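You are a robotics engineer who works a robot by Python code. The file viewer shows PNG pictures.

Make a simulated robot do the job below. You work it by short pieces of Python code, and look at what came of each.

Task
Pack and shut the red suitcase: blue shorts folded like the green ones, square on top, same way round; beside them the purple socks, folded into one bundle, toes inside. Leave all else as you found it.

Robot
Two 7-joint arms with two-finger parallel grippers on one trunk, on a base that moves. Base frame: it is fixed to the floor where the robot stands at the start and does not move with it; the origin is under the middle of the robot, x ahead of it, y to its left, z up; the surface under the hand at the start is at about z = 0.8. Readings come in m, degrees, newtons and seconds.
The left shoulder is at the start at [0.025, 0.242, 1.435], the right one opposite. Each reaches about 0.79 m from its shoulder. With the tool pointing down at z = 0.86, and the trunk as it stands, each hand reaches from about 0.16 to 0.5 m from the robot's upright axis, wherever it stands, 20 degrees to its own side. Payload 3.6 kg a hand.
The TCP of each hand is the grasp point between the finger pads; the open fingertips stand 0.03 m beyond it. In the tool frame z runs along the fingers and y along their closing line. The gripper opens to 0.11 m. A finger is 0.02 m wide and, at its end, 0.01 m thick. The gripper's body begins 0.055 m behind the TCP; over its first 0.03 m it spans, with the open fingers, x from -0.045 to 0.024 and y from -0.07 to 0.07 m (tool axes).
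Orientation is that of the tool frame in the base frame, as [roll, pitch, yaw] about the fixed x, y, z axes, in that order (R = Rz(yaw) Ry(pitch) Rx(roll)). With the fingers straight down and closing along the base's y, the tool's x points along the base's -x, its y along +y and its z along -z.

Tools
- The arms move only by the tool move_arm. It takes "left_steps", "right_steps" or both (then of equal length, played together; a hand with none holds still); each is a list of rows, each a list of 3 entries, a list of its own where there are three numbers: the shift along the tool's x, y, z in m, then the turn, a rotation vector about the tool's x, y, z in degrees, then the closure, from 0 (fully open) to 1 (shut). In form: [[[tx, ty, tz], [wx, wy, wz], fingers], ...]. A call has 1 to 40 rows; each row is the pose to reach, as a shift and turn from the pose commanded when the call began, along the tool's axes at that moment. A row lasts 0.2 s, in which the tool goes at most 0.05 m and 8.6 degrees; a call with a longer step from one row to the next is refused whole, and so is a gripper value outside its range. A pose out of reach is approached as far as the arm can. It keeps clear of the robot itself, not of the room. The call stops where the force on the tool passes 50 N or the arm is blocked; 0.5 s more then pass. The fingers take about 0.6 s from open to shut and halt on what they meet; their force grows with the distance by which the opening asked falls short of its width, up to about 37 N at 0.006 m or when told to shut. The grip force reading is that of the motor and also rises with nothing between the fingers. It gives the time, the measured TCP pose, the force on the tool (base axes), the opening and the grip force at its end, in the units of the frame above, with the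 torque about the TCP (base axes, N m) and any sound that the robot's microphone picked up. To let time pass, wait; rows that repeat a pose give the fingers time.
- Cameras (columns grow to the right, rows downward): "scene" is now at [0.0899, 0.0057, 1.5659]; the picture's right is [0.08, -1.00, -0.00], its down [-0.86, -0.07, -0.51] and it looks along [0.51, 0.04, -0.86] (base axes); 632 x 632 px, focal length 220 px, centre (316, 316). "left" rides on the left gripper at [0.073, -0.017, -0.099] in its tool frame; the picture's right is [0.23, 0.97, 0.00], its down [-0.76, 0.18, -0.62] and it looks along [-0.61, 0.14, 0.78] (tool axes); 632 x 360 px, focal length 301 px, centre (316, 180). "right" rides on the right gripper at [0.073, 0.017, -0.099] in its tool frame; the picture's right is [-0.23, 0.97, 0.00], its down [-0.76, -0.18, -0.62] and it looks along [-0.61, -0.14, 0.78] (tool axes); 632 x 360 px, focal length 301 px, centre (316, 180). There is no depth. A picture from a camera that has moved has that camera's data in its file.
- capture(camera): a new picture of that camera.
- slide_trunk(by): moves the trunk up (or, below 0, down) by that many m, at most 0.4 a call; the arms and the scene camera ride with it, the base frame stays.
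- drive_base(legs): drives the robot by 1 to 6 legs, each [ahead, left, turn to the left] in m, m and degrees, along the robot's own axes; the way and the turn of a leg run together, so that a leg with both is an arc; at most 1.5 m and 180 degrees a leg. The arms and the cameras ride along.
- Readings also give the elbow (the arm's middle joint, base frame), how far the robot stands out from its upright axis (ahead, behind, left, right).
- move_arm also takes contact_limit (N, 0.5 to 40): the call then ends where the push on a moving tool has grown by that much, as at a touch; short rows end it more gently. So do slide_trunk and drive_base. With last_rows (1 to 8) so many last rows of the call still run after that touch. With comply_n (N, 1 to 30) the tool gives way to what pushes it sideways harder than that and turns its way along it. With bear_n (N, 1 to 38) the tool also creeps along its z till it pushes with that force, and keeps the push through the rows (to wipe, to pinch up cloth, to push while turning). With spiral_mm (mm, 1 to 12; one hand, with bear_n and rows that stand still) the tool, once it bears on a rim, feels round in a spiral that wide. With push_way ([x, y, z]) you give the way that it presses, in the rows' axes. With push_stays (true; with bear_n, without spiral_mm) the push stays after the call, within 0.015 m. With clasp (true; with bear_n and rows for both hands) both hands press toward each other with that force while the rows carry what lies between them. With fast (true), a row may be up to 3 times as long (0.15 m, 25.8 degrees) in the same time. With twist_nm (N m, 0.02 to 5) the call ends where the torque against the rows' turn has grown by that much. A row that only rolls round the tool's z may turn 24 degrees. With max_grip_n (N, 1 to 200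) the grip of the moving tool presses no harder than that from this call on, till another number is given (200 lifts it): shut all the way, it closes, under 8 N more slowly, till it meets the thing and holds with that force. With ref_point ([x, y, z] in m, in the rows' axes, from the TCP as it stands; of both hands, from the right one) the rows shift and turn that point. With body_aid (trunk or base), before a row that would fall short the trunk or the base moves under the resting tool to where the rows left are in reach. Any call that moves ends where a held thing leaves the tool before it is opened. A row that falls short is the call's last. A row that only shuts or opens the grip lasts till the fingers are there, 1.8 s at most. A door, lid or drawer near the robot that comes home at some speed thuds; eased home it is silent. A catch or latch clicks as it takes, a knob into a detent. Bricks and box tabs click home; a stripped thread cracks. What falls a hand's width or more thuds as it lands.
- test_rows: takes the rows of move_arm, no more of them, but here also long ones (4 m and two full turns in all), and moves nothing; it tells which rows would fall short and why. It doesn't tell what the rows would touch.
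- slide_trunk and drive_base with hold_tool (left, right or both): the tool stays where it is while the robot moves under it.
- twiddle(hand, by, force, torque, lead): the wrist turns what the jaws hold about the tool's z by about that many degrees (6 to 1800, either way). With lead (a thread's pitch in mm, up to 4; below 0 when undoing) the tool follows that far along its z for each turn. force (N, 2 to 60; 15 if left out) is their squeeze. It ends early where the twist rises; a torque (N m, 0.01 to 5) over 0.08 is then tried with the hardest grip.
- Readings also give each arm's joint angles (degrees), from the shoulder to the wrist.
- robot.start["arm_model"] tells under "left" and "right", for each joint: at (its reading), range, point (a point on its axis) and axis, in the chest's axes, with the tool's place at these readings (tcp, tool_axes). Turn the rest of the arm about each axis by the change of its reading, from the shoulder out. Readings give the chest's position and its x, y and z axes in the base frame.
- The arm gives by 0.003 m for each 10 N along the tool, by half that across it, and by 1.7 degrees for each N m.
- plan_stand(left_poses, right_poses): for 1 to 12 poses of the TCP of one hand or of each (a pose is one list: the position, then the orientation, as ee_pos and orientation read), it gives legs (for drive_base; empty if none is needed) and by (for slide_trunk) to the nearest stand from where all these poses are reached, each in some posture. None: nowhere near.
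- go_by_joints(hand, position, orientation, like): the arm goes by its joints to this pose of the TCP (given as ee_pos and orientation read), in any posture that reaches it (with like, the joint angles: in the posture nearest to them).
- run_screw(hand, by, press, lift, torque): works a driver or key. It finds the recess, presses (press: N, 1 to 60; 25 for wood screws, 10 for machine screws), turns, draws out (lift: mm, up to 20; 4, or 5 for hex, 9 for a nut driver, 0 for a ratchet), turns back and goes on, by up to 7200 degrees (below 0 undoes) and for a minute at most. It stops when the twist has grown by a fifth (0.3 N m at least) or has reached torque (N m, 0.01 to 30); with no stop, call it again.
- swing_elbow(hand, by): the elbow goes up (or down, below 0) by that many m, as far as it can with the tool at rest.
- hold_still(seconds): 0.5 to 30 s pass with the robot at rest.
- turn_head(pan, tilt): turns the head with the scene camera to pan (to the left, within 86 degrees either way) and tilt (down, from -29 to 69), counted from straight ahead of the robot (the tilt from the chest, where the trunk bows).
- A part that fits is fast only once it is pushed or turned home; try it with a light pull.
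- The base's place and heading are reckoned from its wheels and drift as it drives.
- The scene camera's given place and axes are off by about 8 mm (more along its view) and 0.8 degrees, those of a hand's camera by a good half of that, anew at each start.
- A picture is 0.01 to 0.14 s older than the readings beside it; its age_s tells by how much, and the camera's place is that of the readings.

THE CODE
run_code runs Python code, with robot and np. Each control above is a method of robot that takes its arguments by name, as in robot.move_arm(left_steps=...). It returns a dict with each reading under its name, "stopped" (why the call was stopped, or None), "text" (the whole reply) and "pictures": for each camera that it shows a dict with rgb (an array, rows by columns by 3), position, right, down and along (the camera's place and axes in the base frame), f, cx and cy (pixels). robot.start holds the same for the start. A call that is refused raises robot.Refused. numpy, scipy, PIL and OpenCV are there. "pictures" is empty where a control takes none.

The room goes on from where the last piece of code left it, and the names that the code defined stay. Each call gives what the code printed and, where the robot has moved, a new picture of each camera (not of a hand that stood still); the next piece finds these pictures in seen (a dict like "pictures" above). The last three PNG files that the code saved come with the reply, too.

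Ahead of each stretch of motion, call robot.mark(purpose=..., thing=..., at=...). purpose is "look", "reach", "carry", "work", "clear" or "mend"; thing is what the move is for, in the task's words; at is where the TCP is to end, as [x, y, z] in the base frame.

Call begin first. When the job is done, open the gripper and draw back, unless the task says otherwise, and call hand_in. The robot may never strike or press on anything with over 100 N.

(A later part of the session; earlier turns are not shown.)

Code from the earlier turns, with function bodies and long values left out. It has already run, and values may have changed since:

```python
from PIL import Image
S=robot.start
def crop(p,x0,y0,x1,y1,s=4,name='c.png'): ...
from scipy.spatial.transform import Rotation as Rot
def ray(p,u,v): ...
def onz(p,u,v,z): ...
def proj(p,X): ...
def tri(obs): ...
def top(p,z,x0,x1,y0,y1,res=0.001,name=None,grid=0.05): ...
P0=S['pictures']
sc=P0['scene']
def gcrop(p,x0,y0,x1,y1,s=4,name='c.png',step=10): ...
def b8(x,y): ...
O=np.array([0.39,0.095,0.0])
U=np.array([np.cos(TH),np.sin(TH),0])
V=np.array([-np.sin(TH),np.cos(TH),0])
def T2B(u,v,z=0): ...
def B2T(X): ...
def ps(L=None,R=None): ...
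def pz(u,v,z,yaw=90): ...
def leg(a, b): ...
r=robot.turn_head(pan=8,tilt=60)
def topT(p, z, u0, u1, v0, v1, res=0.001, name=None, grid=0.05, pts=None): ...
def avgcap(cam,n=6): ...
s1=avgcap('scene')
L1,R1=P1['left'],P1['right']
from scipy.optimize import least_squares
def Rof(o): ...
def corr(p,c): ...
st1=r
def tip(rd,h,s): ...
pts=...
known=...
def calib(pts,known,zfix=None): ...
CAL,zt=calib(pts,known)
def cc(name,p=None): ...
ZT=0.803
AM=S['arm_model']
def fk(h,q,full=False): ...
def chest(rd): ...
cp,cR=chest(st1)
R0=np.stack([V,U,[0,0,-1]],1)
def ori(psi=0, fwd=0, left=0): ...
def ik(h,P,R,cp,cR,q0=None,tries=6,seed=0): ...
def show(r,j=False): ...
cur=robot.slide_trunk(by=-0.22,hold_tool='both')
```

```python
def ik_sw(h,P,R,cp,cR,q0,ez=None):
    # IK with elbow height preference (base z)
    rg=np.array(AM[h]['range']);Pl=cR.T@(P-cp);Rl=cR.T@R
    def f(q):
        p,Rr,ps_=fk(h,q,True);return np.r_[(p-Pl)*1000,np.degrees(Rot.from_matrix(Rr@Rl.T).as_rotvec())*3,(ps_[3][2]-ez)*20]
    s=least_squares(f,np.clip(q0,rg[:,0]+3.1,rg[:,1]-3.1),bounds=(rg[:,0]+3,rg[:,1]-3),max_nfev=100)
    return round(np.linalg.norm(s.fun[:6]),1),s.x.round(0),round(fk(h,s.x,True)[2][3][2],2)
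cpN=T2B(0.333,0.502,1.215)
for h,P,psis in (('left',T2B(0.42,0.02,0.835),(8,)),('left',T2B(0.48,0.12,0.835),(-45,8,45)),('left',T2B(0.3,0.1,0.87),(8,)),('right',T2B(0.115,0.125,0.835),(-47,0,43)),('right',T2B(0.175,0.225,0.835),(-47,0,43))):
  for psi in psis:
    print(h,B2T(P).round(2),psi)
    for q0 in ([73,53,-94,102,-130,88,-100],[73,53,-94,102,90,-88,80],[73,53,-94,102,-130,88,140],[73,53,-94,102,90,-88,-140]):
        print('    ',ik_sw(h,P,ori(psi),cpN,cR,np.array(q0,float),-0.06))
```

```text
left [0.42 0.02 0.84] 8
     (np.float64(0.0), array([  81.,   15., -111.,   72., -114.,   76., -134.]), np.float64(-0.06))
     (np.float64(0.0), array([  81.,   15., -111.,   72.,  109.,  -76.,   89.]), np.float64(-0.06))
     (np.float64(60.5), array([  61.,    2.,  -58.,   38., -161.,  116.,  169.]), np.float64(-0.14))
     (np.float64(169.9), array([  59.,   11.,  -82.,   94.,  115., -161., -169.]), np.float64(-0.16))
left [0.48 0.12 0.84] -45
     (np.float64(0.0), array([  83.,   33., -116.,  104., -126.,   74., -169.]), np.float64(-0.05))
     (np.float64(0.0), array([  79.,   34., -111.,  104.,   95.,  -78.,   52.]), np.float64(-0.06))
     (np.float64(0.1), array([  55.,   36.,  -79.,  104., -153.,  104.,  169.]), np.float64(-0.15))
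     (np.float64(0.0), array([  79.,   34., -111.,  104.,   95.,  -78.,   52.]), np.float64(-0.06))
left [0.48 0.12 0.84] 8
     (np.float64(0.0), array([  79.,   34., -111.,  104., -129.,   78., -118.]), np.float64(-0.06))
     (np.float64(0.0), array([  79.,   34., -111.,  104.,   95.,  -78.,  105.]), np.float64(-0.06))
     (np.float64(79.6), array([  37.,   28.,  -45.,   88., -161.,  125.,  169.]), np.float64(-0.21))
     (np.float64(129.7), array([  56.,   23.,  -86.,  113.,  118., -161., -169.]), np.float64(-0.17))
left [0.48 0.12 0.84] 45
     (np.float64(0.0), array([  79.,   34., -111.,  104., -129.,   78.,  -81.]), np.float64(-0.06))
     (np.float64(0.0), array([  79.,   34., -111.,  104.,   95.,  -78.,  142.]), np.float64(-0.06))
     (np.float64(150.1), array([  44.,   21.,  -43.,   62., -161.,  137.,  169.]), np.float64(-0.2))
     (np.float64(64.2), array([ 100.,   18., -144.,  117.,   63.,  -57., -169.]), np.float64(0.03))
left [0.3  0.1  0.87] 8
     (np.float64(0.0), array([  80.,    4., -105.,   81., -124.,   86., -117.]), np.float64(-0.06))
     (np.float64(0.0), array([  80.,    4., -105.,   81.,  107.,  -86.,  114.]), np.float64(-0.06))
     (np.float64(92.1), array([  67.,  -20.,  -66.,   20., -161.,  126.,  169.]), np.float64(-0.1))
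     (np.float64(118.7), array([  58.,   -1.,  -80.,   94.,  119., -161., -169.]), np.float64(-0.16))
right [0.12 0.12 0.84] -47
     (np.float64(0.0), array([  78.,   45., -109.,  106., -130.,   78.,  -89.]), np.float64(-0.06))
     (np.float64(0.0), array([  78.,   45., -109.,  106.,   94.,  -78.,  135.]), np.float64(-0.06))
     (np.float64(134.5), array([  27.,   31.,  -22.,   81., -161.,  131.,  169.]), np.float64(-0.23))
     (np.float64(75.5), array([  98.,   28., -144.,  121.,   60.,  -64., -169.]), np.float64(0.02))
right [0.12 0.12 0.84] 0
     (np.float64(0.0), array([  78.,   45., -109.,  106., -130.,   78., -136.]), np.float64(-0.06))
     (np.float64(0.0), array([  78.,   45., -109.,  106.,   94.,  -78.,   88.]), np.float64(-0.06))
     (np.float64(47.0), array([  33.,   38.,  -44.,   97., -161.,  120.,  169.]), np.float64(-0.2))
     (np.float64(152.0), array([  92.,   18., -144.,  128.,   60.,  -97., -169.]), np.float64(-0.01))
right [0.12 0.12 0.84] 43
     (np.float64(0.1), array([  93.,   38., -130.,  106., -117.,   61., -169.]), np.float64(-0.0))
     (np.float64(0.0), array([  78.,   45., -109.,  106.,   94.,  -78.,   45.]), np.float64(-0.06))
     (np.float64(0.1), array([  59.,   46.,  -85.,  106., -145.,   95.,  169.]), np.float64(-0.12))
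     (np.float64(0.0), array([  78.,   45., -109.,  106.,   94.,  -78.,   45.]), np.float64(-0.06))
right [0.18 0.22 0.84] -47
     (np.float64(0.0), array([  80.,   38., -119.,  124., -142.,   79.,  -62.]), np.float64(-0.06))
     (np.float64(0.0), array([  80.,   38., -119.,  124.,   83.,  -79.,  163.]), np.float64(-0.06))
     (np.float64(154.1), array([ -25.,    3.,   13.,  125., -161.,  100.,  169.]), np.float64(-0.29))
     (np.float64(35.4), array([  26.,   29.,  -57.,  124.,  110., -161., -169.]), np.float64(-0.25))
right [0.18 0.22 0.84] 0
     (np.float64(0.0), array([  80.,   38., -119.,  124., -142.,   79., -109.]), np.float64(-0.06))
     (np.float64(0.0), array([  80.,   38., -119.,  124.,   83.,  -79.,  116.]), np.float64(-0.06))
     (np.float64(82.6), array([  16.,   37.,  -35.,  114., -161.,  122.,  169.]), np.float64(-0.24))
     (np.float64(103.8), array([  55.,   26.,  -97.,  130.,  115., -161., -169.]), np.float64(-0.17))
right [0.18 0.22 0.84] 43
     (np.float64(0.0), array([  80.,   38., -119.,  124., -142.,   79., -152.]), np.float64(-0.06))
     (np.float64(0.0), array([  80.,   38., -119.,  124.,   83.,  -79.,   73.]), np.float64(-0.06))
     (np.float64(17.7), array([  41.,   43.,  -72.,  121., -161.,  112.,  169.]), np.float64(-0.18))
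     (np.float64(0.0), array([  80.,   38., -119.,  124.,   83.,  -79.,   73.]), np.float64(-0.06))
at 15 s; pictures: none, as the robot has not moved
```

```python
def eul(R): return [float(a) for a in Rot.from_matrix(R).as_euler('xyz',degrees=True)]
def fl(x): return [float(a) for a in x]
cp,cR=chest(cur)
P=T2B(0.43,0.19,1.0)
e,q,ez=ik_sw('left',P,ori(8),cp,cR,np.array([70,34,-100,90,95,-78,105.]),-0.11);print(e,q,ez)
robot.mark(purpose="reach",thing="purple socks",at=fl(P))
cur=robot.go_by_joints(hand='left',position=fl(P),orientation=eul(ori(8)),like=fl(q));show(cur,True)
if cur['stopped'] is None:
    cur=robot.slide_trunk(by=-0.2,hold_tool='both');show(cur,True);print(cur['chest axes'])
```

```text
0.0 [  69.   24. -101.   89.   93.  -84.  103.] -0.11
left [0.4293 0.1898 1.    ] z [-0.  0. -1.] y [ 0.99  0.14 -0.  ] F [-0.1, 0.3, 0.3] w 0.11 gf 0.1 elbow [0.67 0.31 1.29] [68.9, 24.5, -99.8, 88.9, 93.8, -84.6, 102.5]
right [0.0494 0.1922 1.0712] z [ 0.    0.01 -1.  ] y [ 1.   -0.01  0.  ] F [-0.2, -0.4, 0.1] w 0.11 gf 0.0 elbow [-0.15  0.39  1.35] [73.9, 53.6, -94.3, 102.3, -130.1, 88.9, -155.3]
clock 17.7 stopped None base [0.33  0.608] -90.6 chest [0.333 0.602 1.41 ] out [0.48, 0.3, 0.41, 0.54]
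left [0.4299 0.1907 1.0008] z [-0.  0. -1.] y [ 0.99  0.14 -0.  ] F [-0.1, 0.4, -0.3] w 0.11 gf 0.2 elbow [0.71 0.26 1.22] [99.5, 31.8, -95.7, 113.2, 122.1, -102.4, 121.9]
right [0.0488 0.1919 1.0718] z [ 0.  0. -1.] y [ 1.   -0.01  0.  ] F [-0.2, -0.2, 0.2] w 0.11 gf 0.0 elbow [-0.17  0.38  1.23] [103.9, 61.4, -87.5, 117.4, -123.0, 118.2, -163.6]
clock 21.3 stopped None base [0.33  0.608] -90.6 chest [0.332 0.564 1.21 ] out [0.48, 0.3, 0.44, 0.57]
[[-0.358, -0.925, -0.1274], [0.9326, -0.3609, 0.0001], [-0.046, -0.1188, 0.9919]]
at 21 s; pictures: scene, left
```

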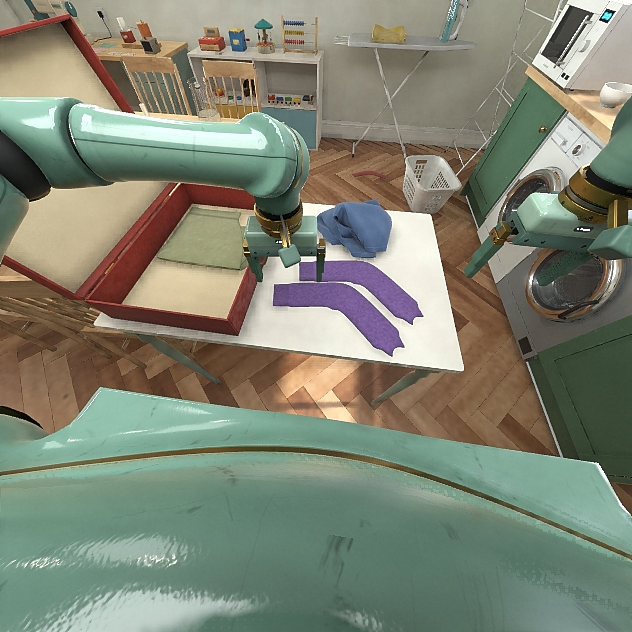

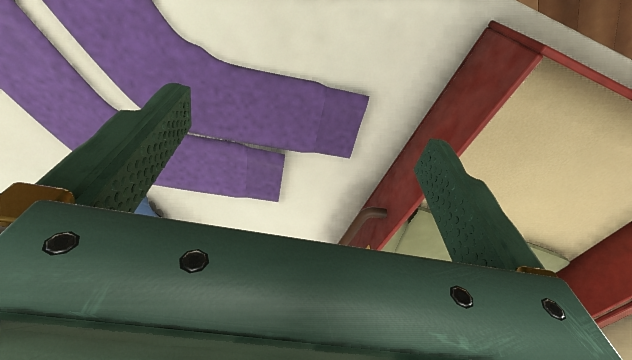

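```python
from scipy.spatial.transform import Slerp
from scipy.interpolate import PchipInterpolator
GR={'left':0.0,'right':0.0}
def pose(h,rd=None):
    rd=rd or cur;return np.array(rd[h+'_ee_pos'],float),Rof(rd[h+'_orientation'])
def clo(w): return float(np.clip(1-w/0.11,0,1))
def W(u,v,z,R=None,g=None): return (T2B(u,v,z),R,g)
def build(L=None,R=None,step=0.04,dstep=7.5,smooth=True,ease=True,n=None,hold=0):
    H={h:w for h,w in(('left',L),('right',R)) if w}
    K={}
    for h,w in H.items():
        p,Rm=pose(h);g=GR[h];k=[(p,Rm,g)]
        for P,Rr,gg in w:
            k.append((k[-1][0] if P is None else np.array(P,float),k[-1][1] if Rr is None else Rr,k[-1][2] if gg is None else gg))
        K[h]=k
    m=len(next(iter(K.values())));assert all(len(k)==m for k in K.values())
    d=[max(max(np.linalg.norm(k[i+1][0]-k[i][0])/step,np.degrees(Rot.from_matrix(k[i][1].T@k[i+1][1]).magnitude())/dstep,0.3) for k in K.values()) for i in range(m-1)]
    t=np.r_[0,np.cumsum(d)]
    N=n or int(np.ceil(t[-1]))+(1 if ease and t[-1]>2 else 0)
    while True:
        if ease and N>=4:
            wv=np.ones(N);wv[0]=0.55;wv[-1]=0.5;s=np.cumsum(wv)/wv.sum()*t[-1]
        else: s=np.linspace(0,t[-1],N+1)[1:]
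        s=np.clip(s,0,t[-1]);out={};ok=True;tr={}
        for h,k in K.items():
            Ps=np.array([a[0] for a in k])
            PT=np.array([B2T(a) for a in Ps])
            pt=PchipInterpolator(t,PT)(s) if (smooth and m>2) else np.stack([np.interp(s,t,PT[:,j]) for j in range(3)],1)
            pp=np.array([T2B(*a) for a in pt])
            RR=Slerp(t,Rot.from_matrix([a[1] for a in k]))(s).as_matrix();gg=np.interp(s,t,[a[2] for a in k])
            p0,R0_=k[0][0],k[0][1]
            if np.max(np.linalg.norm(np.diff(np.vstack([p0,pp]),axis=0),axis=1))>0.0492: ok=False
            RA=np.concatenate([R0_[None],RR])
            if max(np.degrees(Rot.from_matrix(RA[i].T@RA[i+1]).magnitude()) for i in range(N))>8.45: ok=False
            rows=[[fl(R0_.T@(pp[i]-p0)),fl(np.degrees(Rot.from_matrix(R0_.T@RR[i]).as_rotvec())),float(np.clip(gg[i],0,1))] for i in range(N)]
            out[h+'_steps']=rows+[rows[-1]]*hold
        if ok: return out
        N+=1
def test(rows):
    r_=robot.test_rows(**rows);print([len(v) for v in rows.values()],r_['text']);return r_
def run(rows,quiet=False,**kw):
    global cur
    cur=robot.move_arm(**rows,**kw)
    for h in('left','right'):
        if h+'_steps' in rows: GR[h]=rows[h+'_steps'][-1][2]
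    if not quiet: show(cur)
    return cur
def mark(p,th,P): robot.mark(purpose=p,thing=th,at=fl(P))
s2=cc('scene');l2=cc('left')
topT(s2,ZT+0.003,0.0,0.65,-0.15,0.35,0.0006,'a.png');topT(l2,ZT+0.003,0.0,0.65,-0.15,0.35,0.0006,'b.png')
dl=np.array([0.989,0.148]);df=np.array([-0.68,0.733])
cuffB=np.array([0.446,0.017]);toeB=np.array([0.099,0.144])
pL=cuffB-dl*0.0375;pR=toeB-df*0.0375
rows=build(L=[W(pL[0],pL[1]+0.03,0.93,ori(8.5),clo(0.06)),W(*pL,0.86,ori(8.5),clo(0.055))],R=[W(pR[0]-0.01,pR[1]+0.01,0.93,ori(-47),clo(0.06)),W(*pR,0.86,ori(-47),clo(0.055))])
t=test(rows)
```

```text
[10, 10] every row is in reach
at 21 s; pictures: scene, a.png, b.png
```

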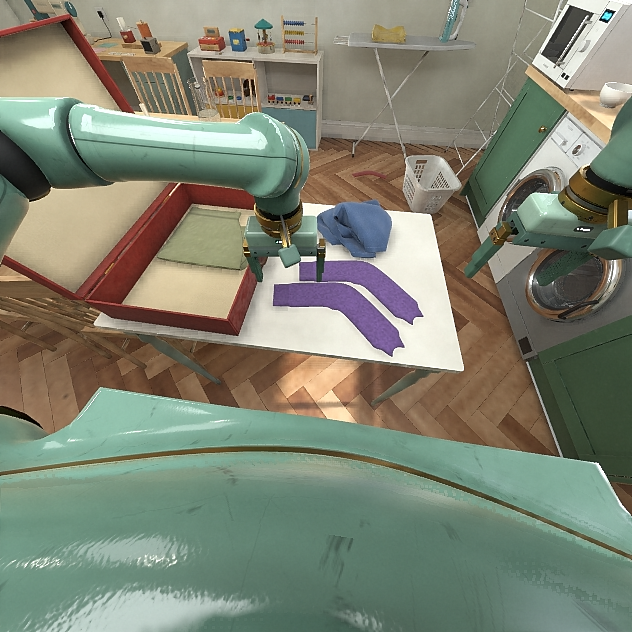

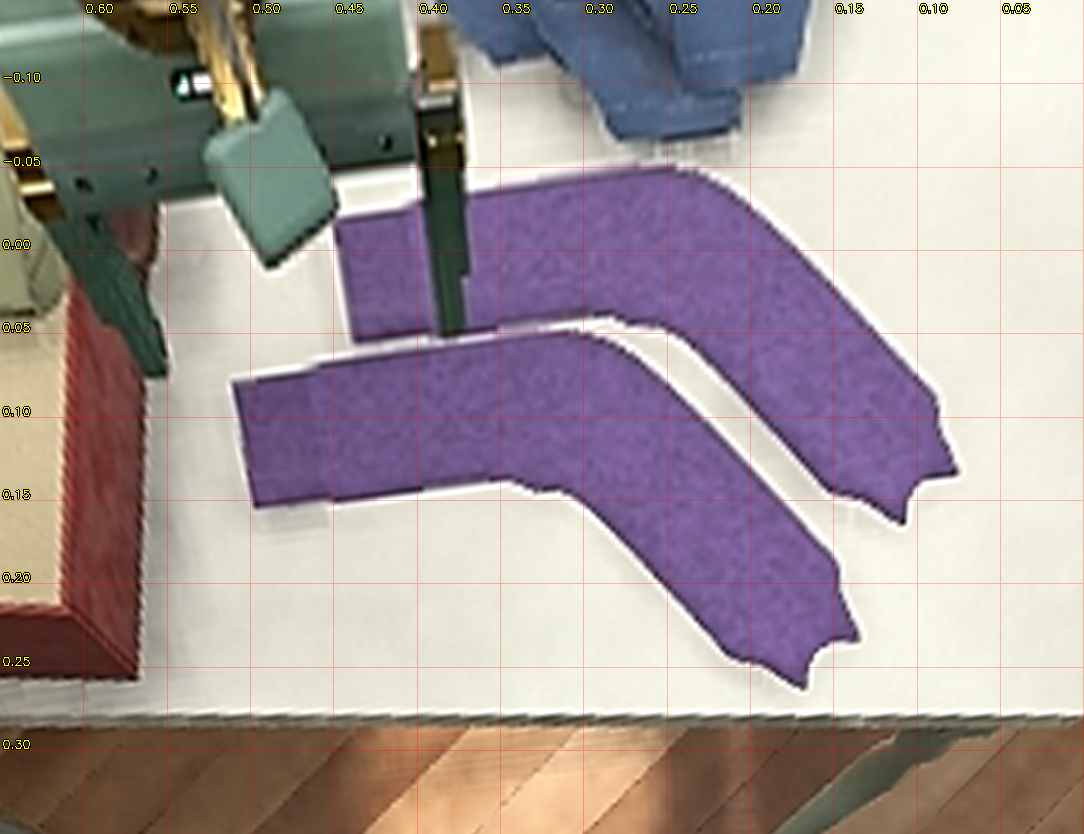

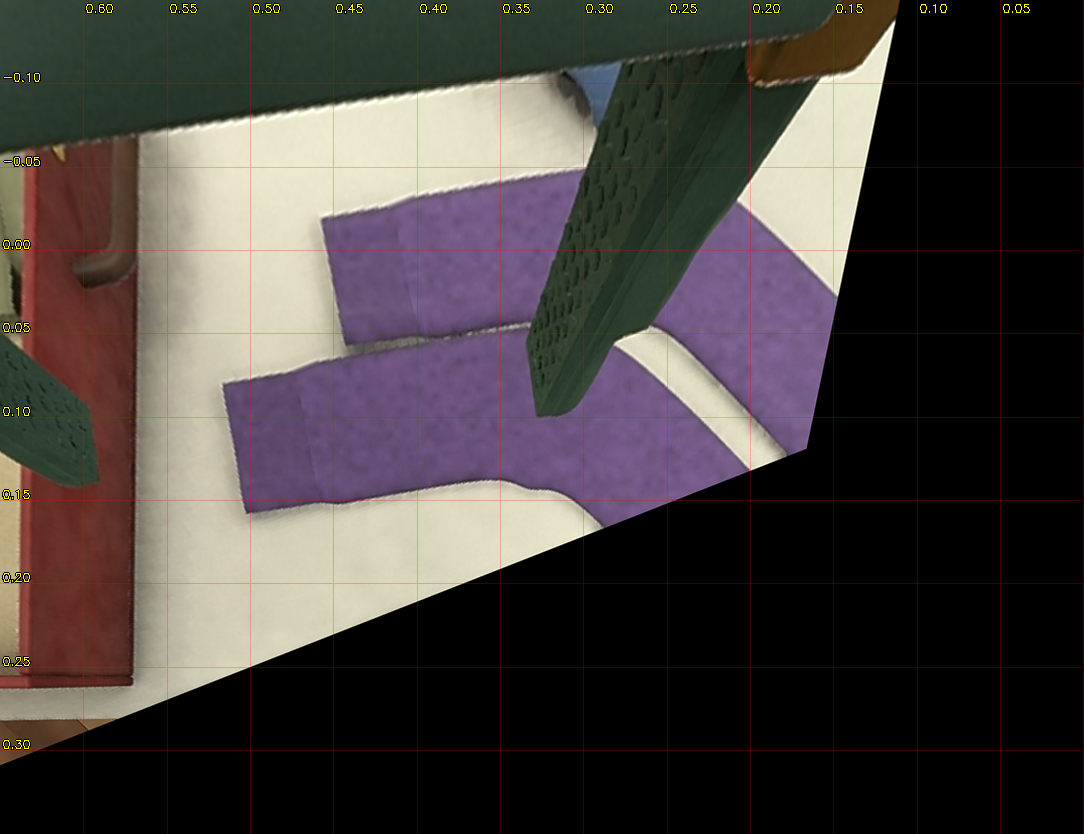

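```python
rows=build(L=[W(pL[0],pL[1]+0.03,0.92,ori(8.5),clo(0.06)),W(*pL,0.848,ori(8.5),clo(0.055))],R=[W(pR[0]-0.01,pR[1]+0.01,0.92,ori(-47),clo(0.06)),W(*pR,0.848,ori(-47),clo(0.055))])
mark("reach","purple socks",T2B(*pL,0.848))
run(rows);show(cur,True)
```

```text
left [0.4088 0.0101 0.8484] z [ 0.01 -0.01 -1.  ] y [0.99 0.14 0.01] F [-0.2, 0.2, -0.3] w 0.056 gf 0.0 elbow [0.57 0.24 1.11] 
right [0.1252 0.1168 0.8474] z [-0.  0. -1.] y [ 0.68 -0.73 -0.  ] F [-0.4, -0.2, -0.2] w 0.056 gf 0.0 elbow [-0.08  0.31  1.1 ] 
clock 24.4 stopped None base [0.33  0.608] -90.6 chest [0.332 0.563 1.209] out [0.66, 0.3, 0.3, 0.48]
["left joints allow a turn about the tool's z of: [240.0, -100.0]", "right joints allow a turn about the tool's z of: [300.0, -70.0]"]
left [0.4088 0.0101 0.8484] z [ 0.01 -0.01 -1.  ] y [0.99 0.14 0.01] F [-0.2, 0.2, -0.3] w 0.056 gf 0.0 elbow [0.57 0.24 1.11] [80.0, 4.7, -90.7, 43.2, 105.7, -90.6, 75.9]
right [0.1252 0.1168 0.8474] z [-0.  0. -1.] y [ 0.68 -0.73 -0.  ] F [-0.4, -0.2, -0.2] w 0.056 gf 0.0 elbow [-0.08  0.31  1.1 ] [72.7, 38.2, -85.4, 90.7, -138.5, 95.6, -108.9]
clock 24.4 stopped None base [0.33  0.608] -90.6 chest [0.332 0.563 1.209] out [0.66, 0.3, 0.3, 0.48]
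["left joints allow a turn about the tool's z of: [240.0, -100.0]", "right joints allow a turn about the tool's z of: [300.0, -70.0]"]
at 24 s; pictures: scene, right, left
```

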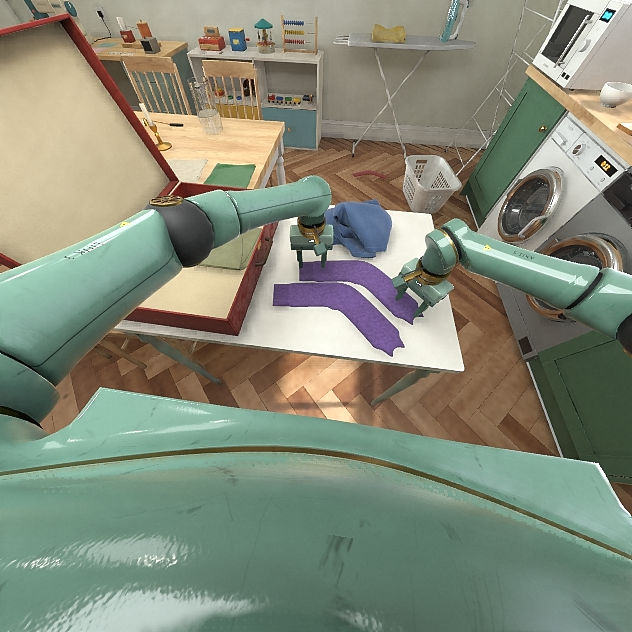

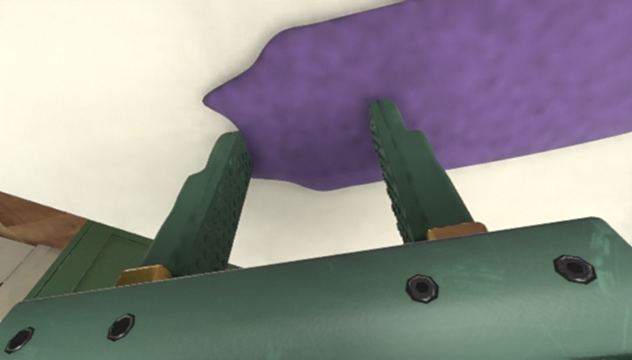

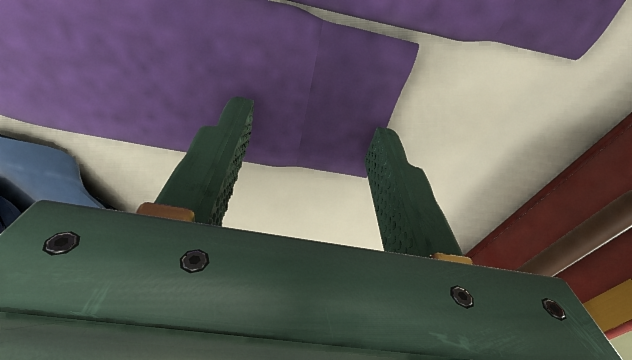

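```python
pL2=pL-dl*0.001;pR2=pR-df*0.005
mark("reach","purple socks",T2B(*pL2,0.834))
run(build(L=[W(*pL2,0.838),W(*pL2,0.826)],R=[W(*pR2,0.838),W(*pR2,0.826)],n=4,ease=False,smooth=False),contact_limit=2.5)
```

```text
left [0.4083 0.011  0.8311] z [ 0.01 -0.01 -1.  ] y [0.99 0.14 0.01] F [-0.1, 0.3, -0.1] w 0.056 gf 0.1 elbow [0.56 0.25 1.1 ] 
right [0.128  0.1123 0.8319] z [-0.  0. -1.] y [ 0.68 -0.73 -0.  ] F [-0.4, -0.2, 1.2] w 0.053 gf 0.0 elbow [-0.07  0.31  1.09] 
clock 26.0 stopped stopped in row 4 (right hand): the force on the tool changed by as much as was asked; the commanded pose now lies on the row's line, as far along as the tool got base [0.33  0.608] -90.6 chest [0.332 0.563 1.209] out [0.65, 0.3, 0.3, 0.47]
["left joints allow a turn about the tool's z of: [240.0, -100.0]", "right joints allow a turn about the tool's z of: [300.0, -70.0]", "stopped in row 4 (right hand): the force on the tool changed by as much as was asked; the commanded pose now lies on the row's line, as far along as the tool got"]
at 26 s; pictures: scene, right, left
```

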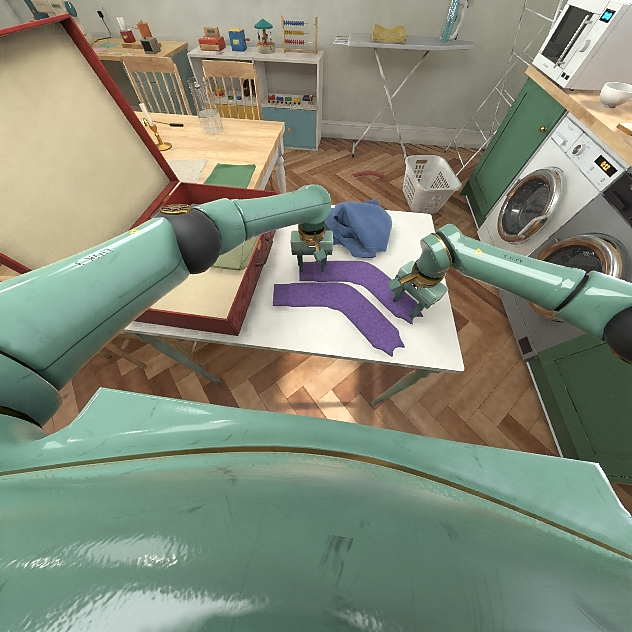

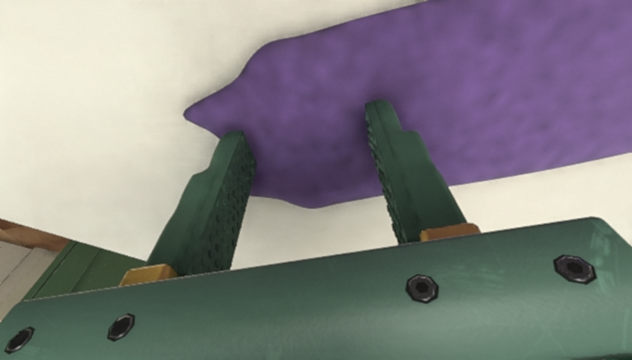

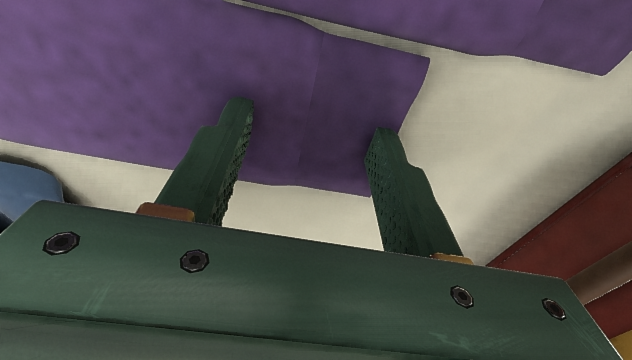

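```python
def pinch_rows(h,shift,g1=1.0,pre=2,n=4,post=1):
    p,R=pose(h);g0=GR[h];s=R.T@(U*shift[0]+V*shift[1]);s[2]=0
    rows=[[[0,0,0],[0,0,0],g0]]*pre
    for i in range(1,n+1): rows.append([fl(s*min(1,(i+0.5)/n)),[0,0,0],g0+(g1-g0)*i/n])
    return rows+[rows[-1]]*post
mark("work","purple socks",T2B(*(pL2-dl*0.02),0.83))
run(dict(left_steps=pinch_rows('left',-dl*0.02,pre=3),right_steps=pinch_rows('right',-df*0.02,pre=3)),bear_n=3.5)
```

```text
left [0.3886 0.0076 0.8274] z [ 0.01 -0.01 -1.  ] y [0.99 0.14 0.01] F [0.1, 0.5, 2.9] w 0.0032 gf 29.4 elbow [0.52 0.25 1.1 ] 
right [0.1414 0.0977 0.8317] z [ 0.01  0.   -1.  ] y [ 0.68 -0.73  0.  ] F [-0.9, 1.1, 3.7] w 0.004 gf 37.2 elbow [-0.06  0.3   1.09] 
clock 28.0 stopped None base [0.33  0.608] -90.6 chest [0.332 0.564 1.209] out [0.66, 0.3, 0.3, 0.46]
["left joints allow a turn about the tool's z of: [240.0, -100.0]", "right joints allow a turn about the tool's z of: [300.0, -70.0]"]
at 28 s; pictures: scene, right, left
```

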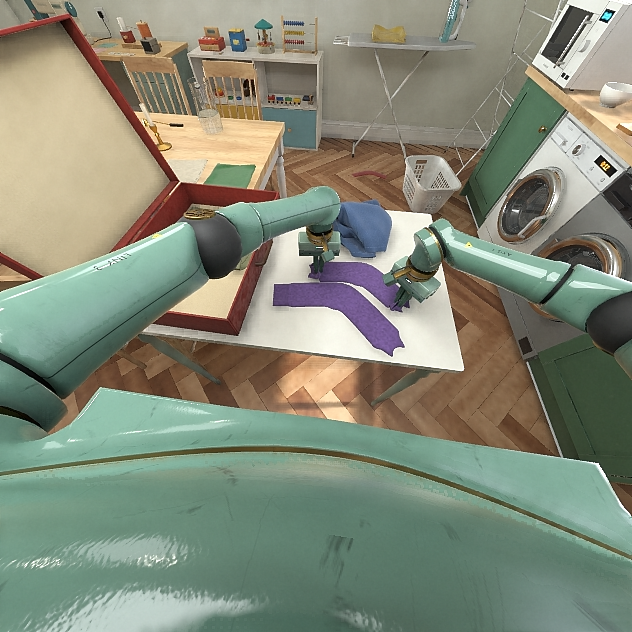

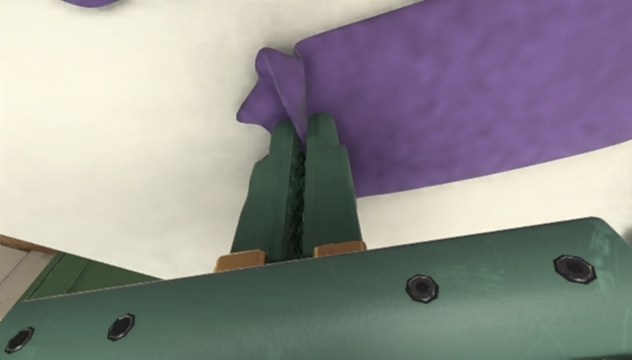

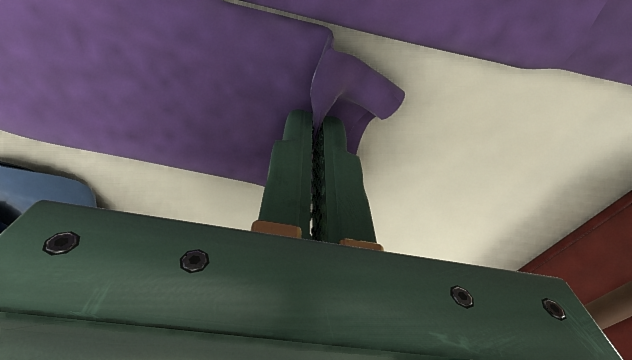

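```python
ZL,ZR=0.828,0.832
gL=B2T(pose('left')[0])[:2];gR=B2T(pose('right')[0])[:2]
sh=np.array([0.060,0.100]);nn=np.array([0.342,0.94])
def both(d,h,g=None): return W(*(gL+sh+nn*d),ZL+h,None,g),W(*(gR+sh+nn*d),ZR+h,None,g)
w0=(W(*gL,ZL+0.05),W(*gR,ZR+0.05));w1=both(-0.105,0.12)
mark("carry","purple socks",T2B(*(gL+sh),ZL+0.005))
run(build(L=[w0[0],w1[0]],R=[w0[1],w1[1]],step=0.025))
topT(cc('scene'),ZT+0.003,0.0,0.65,-0.15,0.35,0.0006,'a.png');
```

```text
left [0.4132 0.0085 0.9469] z [ 0.01 -0.01 -1.  ] y [0.99 0.15 0.01] F [-0.1, 0.1, -0.2] w 0.0032 gf 29.5 elbow [0.6  0.23 1.16] 
right [0.1665 0.0993 0.9506] z [ 0.  0. -1.] y [ 0.68 -0.73 -0.  ] F [-0.2, -0.3, -0.2] w 0.004 gf 36.5 elbow [-0.06  0.28  1.16] 
clock 29.7 stopped None base [0.33  0.608] -90.6 chest [0.332 0.563 1.209] out [0.65, 0.3, 0.34, 0.46]
["left joints allow a turn about the tool's z of: [260.0, -90.0]", "right joints allow a turn about the tool's z of: [300.0, -70.0]"]
at 30 s; pictures: scene, right, left, a.png
```

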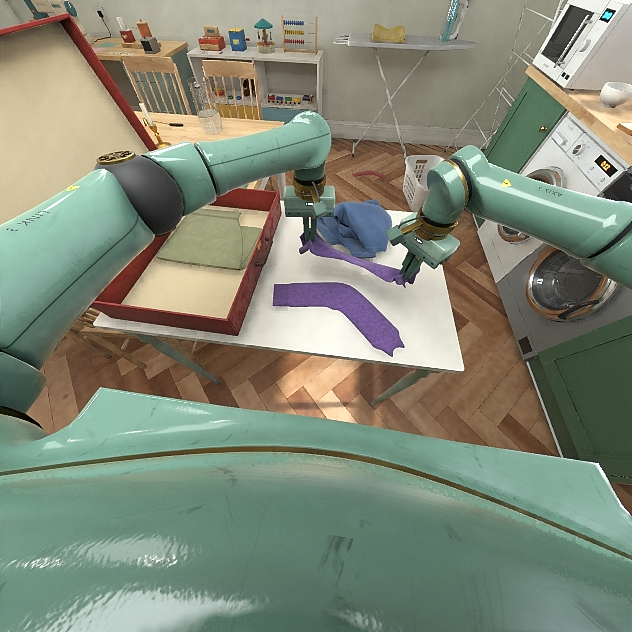

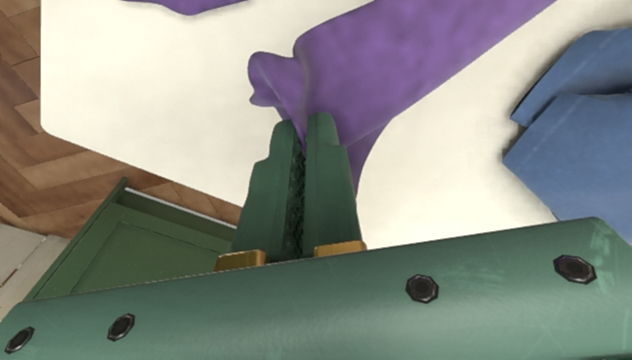

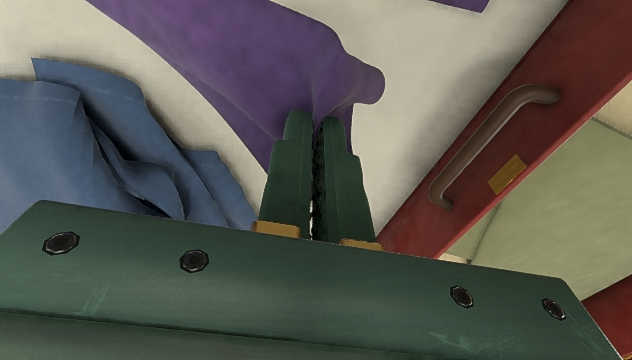

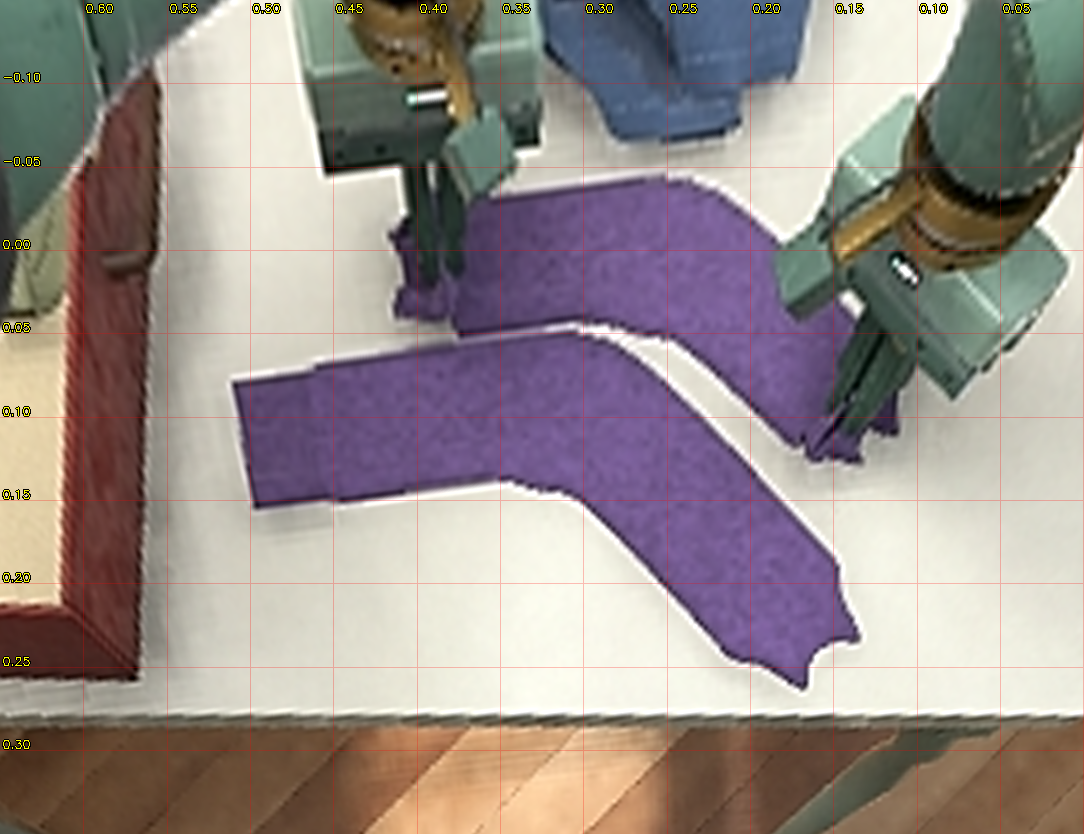

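```python
def cap(name,n=1):
    return corr(avgcap(name,n) if n>1 else robot.capture(camera=name)['pictures'][name],CAL[name])
s=cap('scene',4);gcrop(s,260,200,440,370,6,'a.png')
topT(s,ZT+0.04,0.0,0.65,-0.15,0.35,0.0006,'b.png');
```

```text
at 30 s; pictures: a.png, b.png
```

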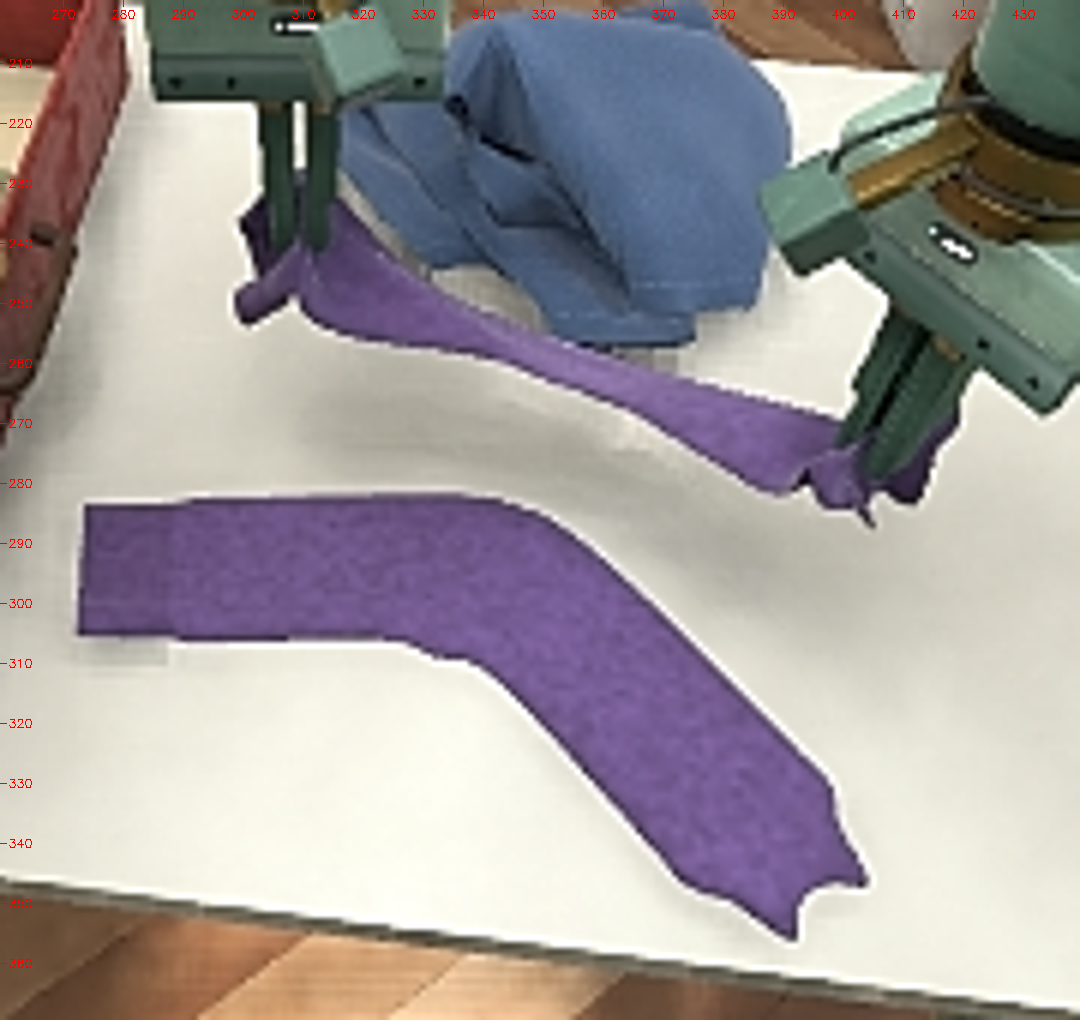

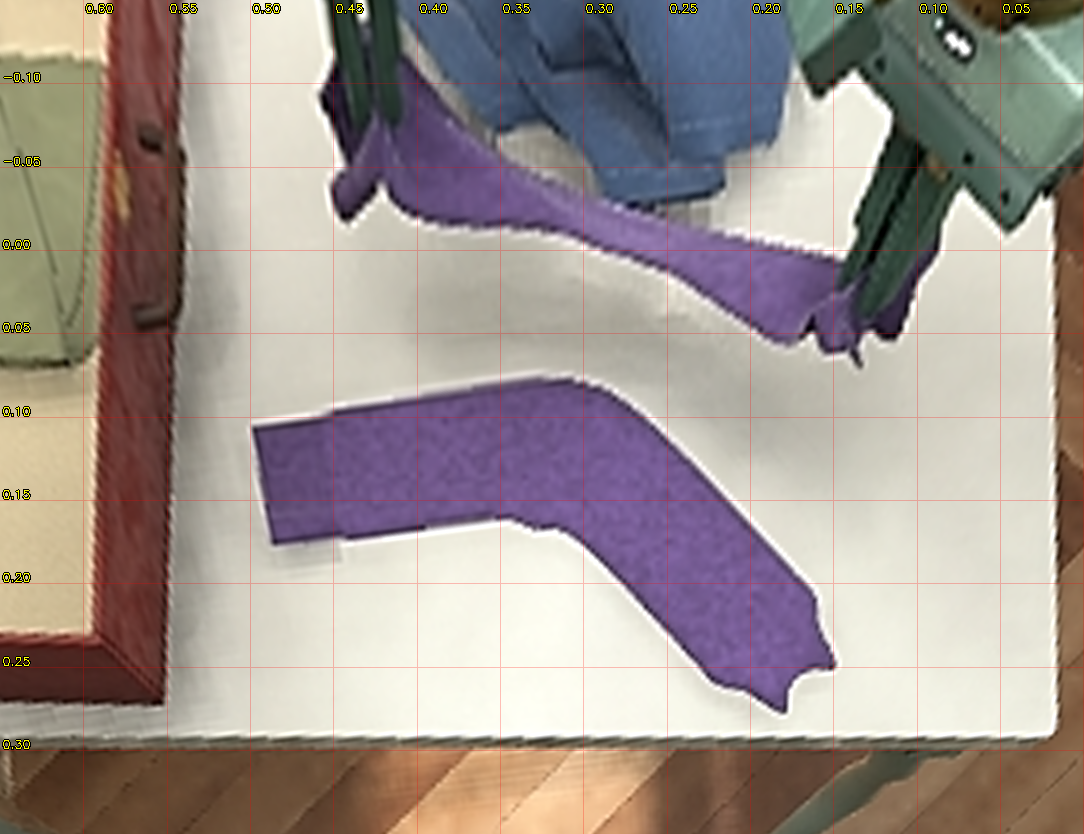

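```python
ch=np.array([0.94,-0.342])
def both(d,h,g=None,c=0): return W(*(gL+sh+nn*d-ch*c),ZL+h,None,g),W(*(gR+sh+nn*d+ch*c),ZR+h,None,g)
ws=[both(-0.072,0.105),both(-0.052,0.072),both(-0.02,0.035,c=0.001),both(-0.002,0.008,c=0.002)]
run(build(L=[w[0] for w in ws],R=[w[1] for w in ws],step=0.02))
s=cap('scene',4);topT(s,ZT+0.003,0.0,0.65,-0.15,0.35,0.0006,'a.png');
```

```text
left [0.4455 0.1062 0.8357] z [ 0. -0. -1.] y [0.99 0.14 0.  ] F [-0.3, 0.1, 0.1] w 0.0032 gf 30.0 elbow [0.68 0.26 1.1 ] 
right [0.202  0.1951 0.8397] z [ 0.  0. -1.] y [ 0.68 -0.73  0.  ] F [-0.4, -0.3, -0.3] w 0.004 gf 37.6 elbow [-0.06  0.3   1.08] 
clock 32.5 stopped None base [0.33  0.608] -90.6 chest [0.332 0.563 1.209] out [0.56, 0.3, 0.41, 0.45]
["left joints allow a turn about the tool's z of: [270.0, -80.0]", "right joints allow a turn about the tool's z of: [270.0, -110.0]"]
at 33 s; pictures: scene, right, left, a.png
```

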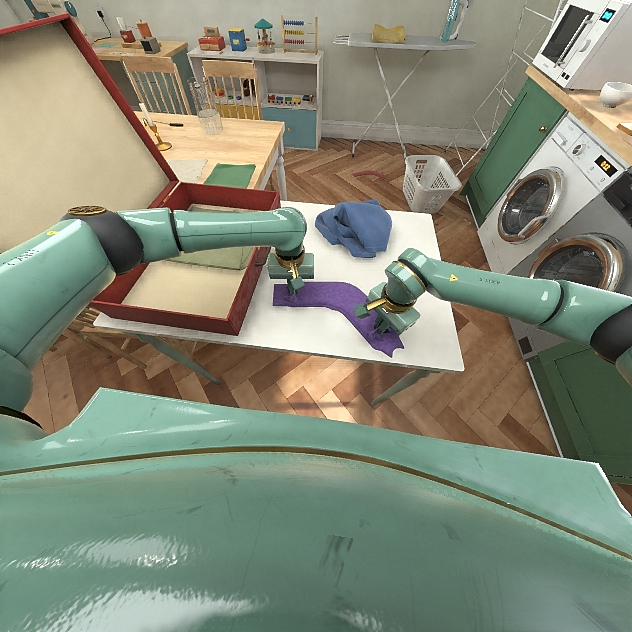

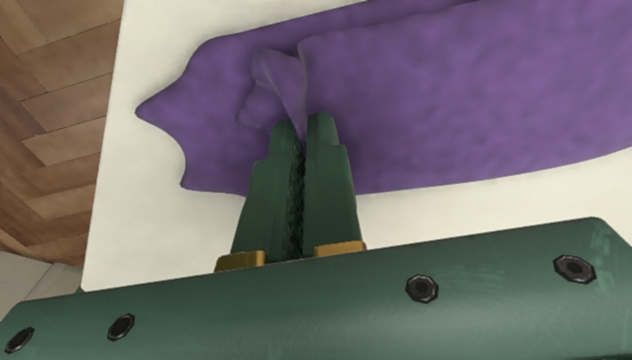

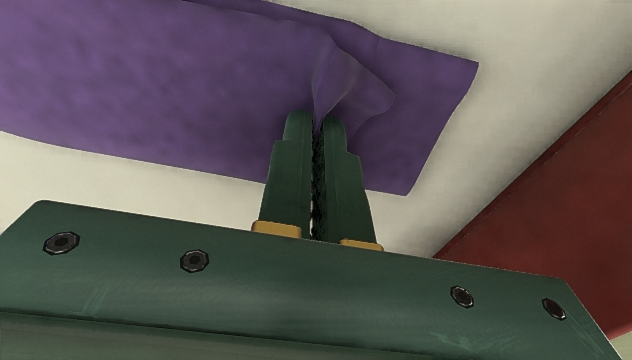

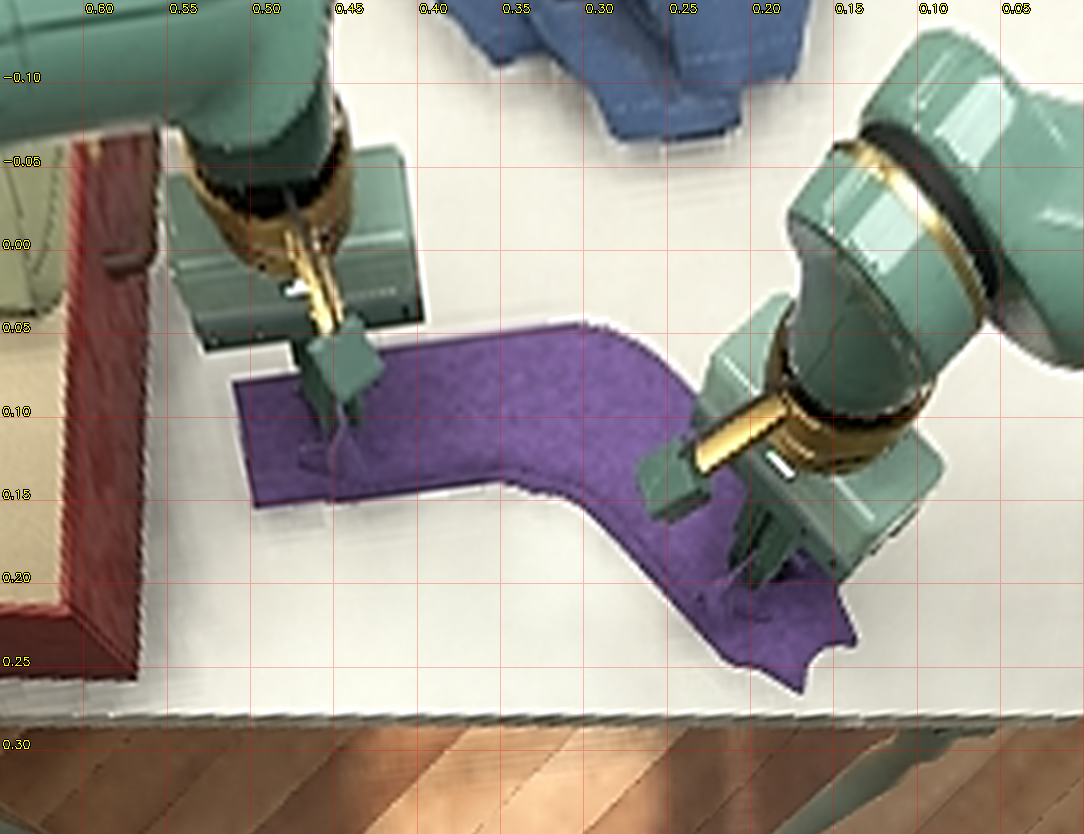

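```python
aL=B2T(pose('left')[0])[:2]+nn*0.004;aR=B2T(pose('right')[0])[:2]+nn*0.004
mark("clear","purple socks",T2B(*(aL+dl*0.024),ZL+0.02))
run(build(L=[W(*aL,ZL+0.0055),W(*(aL+dl*0.024),ZL+0.0055,None,clo(0.055)),W(*(aL+dl*0.028),ZL+0.025,None,clo(0.06))],
          R=[W(*aR,ZR+0.005),W(*(aR+df*0.024),ZR+0.005,None,clo(0.055)),W(*(aR+df*0.028),ZR+0.025,None,clo(0.06))],step=0.008,smooth=False,ease=False))
```

```text
left [0.4753 0.1149 0.8529] z [ 0. -0. -1.] y [0.99 0.14 0.  ] F [0.1, 0.4, -0.5] w 0.06 gf 0.2 elbow [0.71 0.27 1.11] 
right [0.1842 0.2192 0.857 ] z [ 0.01  0.   -1.  ] y [ 0.68 -0.73 -0.  ] F [-0.1, -0.4, -0.2] w 0.06 gf 0.0 elbow [-0.09  0.32  1.09] 
clock 34.5 stopped None base [0.33  0.608] -90.6 chest [0.332 0.563 1.209] out [0.55, 0.3, 0.44, 0.48]
["left joints allow a turn about the tool's z of: [270.0, -70.0]", "right joints allow a turn about the tool's z of: [270.0, -110.0]"]
at 34 s; pictures: scene, right, left
```

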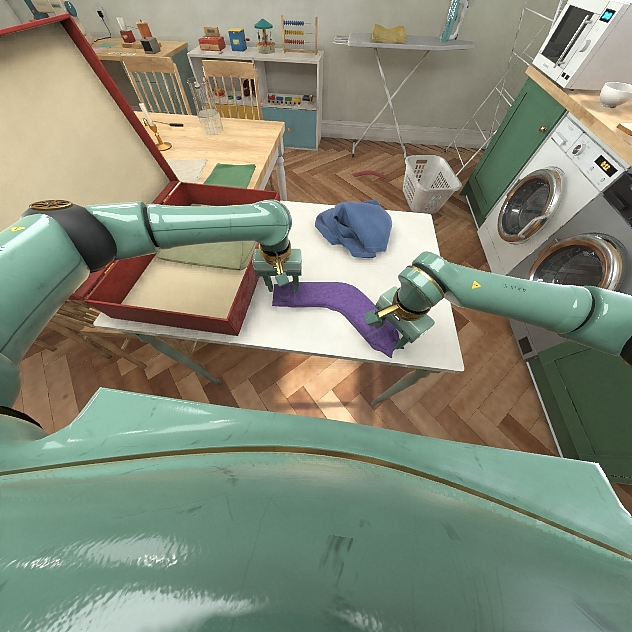

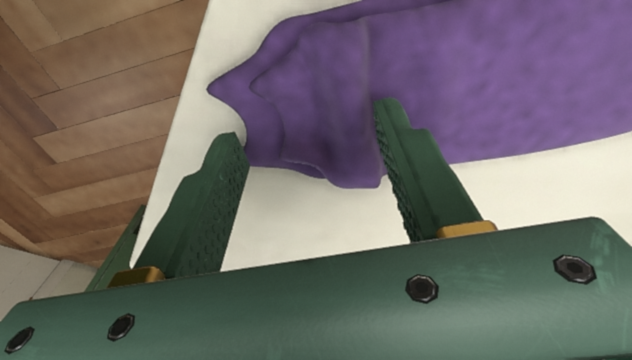

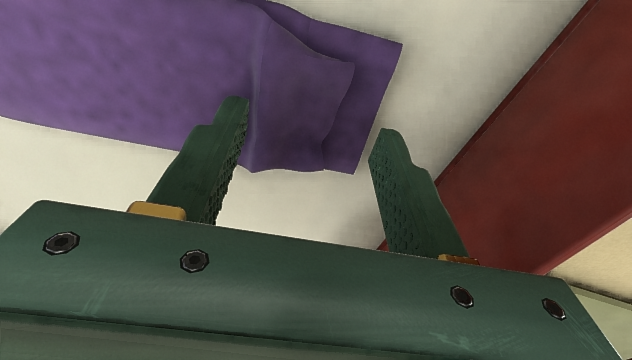

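```python
def tipsT(h,rd=None):
    rd=rd or cur;p,R=pose(h,rd);w=rd[h+'_grip_width']/2
    return [B2T(p+R@np.array([x,s*y,0.03])) for s in(1,-1) for x in(-.01,.01) for y in (w,w+0.01)]
a=topT(cap('right'),0.803,0.10,0.30,0.13,0.29,0.0003,grid=0.02,pts=tipsT('right'))
b=topT(cap('left'),0.801,0.38,0.58,0.03,0.19,0.0003,grid=0.02,pts=tipsT('left'))
Image.fromarray(np.hstack([b[:530],a[:530]])).save('a.png')
# fold design
poly=np.array([[.511,.079],[.46,.068],[.38,.057],[.32,.048],[.295,.049],[.27,.060],[.25,.079],[.2,.131],[.149,.186],[.134,.235],[.158,.243],[.166,.265],[.212,.245],[.26,.194],[.30,.149],[.35,.138],[.40,.144],[.45,.152],[.498,.156]])
from matplotlib.path import Path
import matplotlib; matplotlib.use('Agg'); import matplotlib.pyplot as plt
```

```text
Traceback (most recent call last):
  File "code25", line 10, in <module>
    from matplotlib.path import Path
ModuleNotFoundError: No module named 'matplotlib'
at 34 s; pictures: a.png
```

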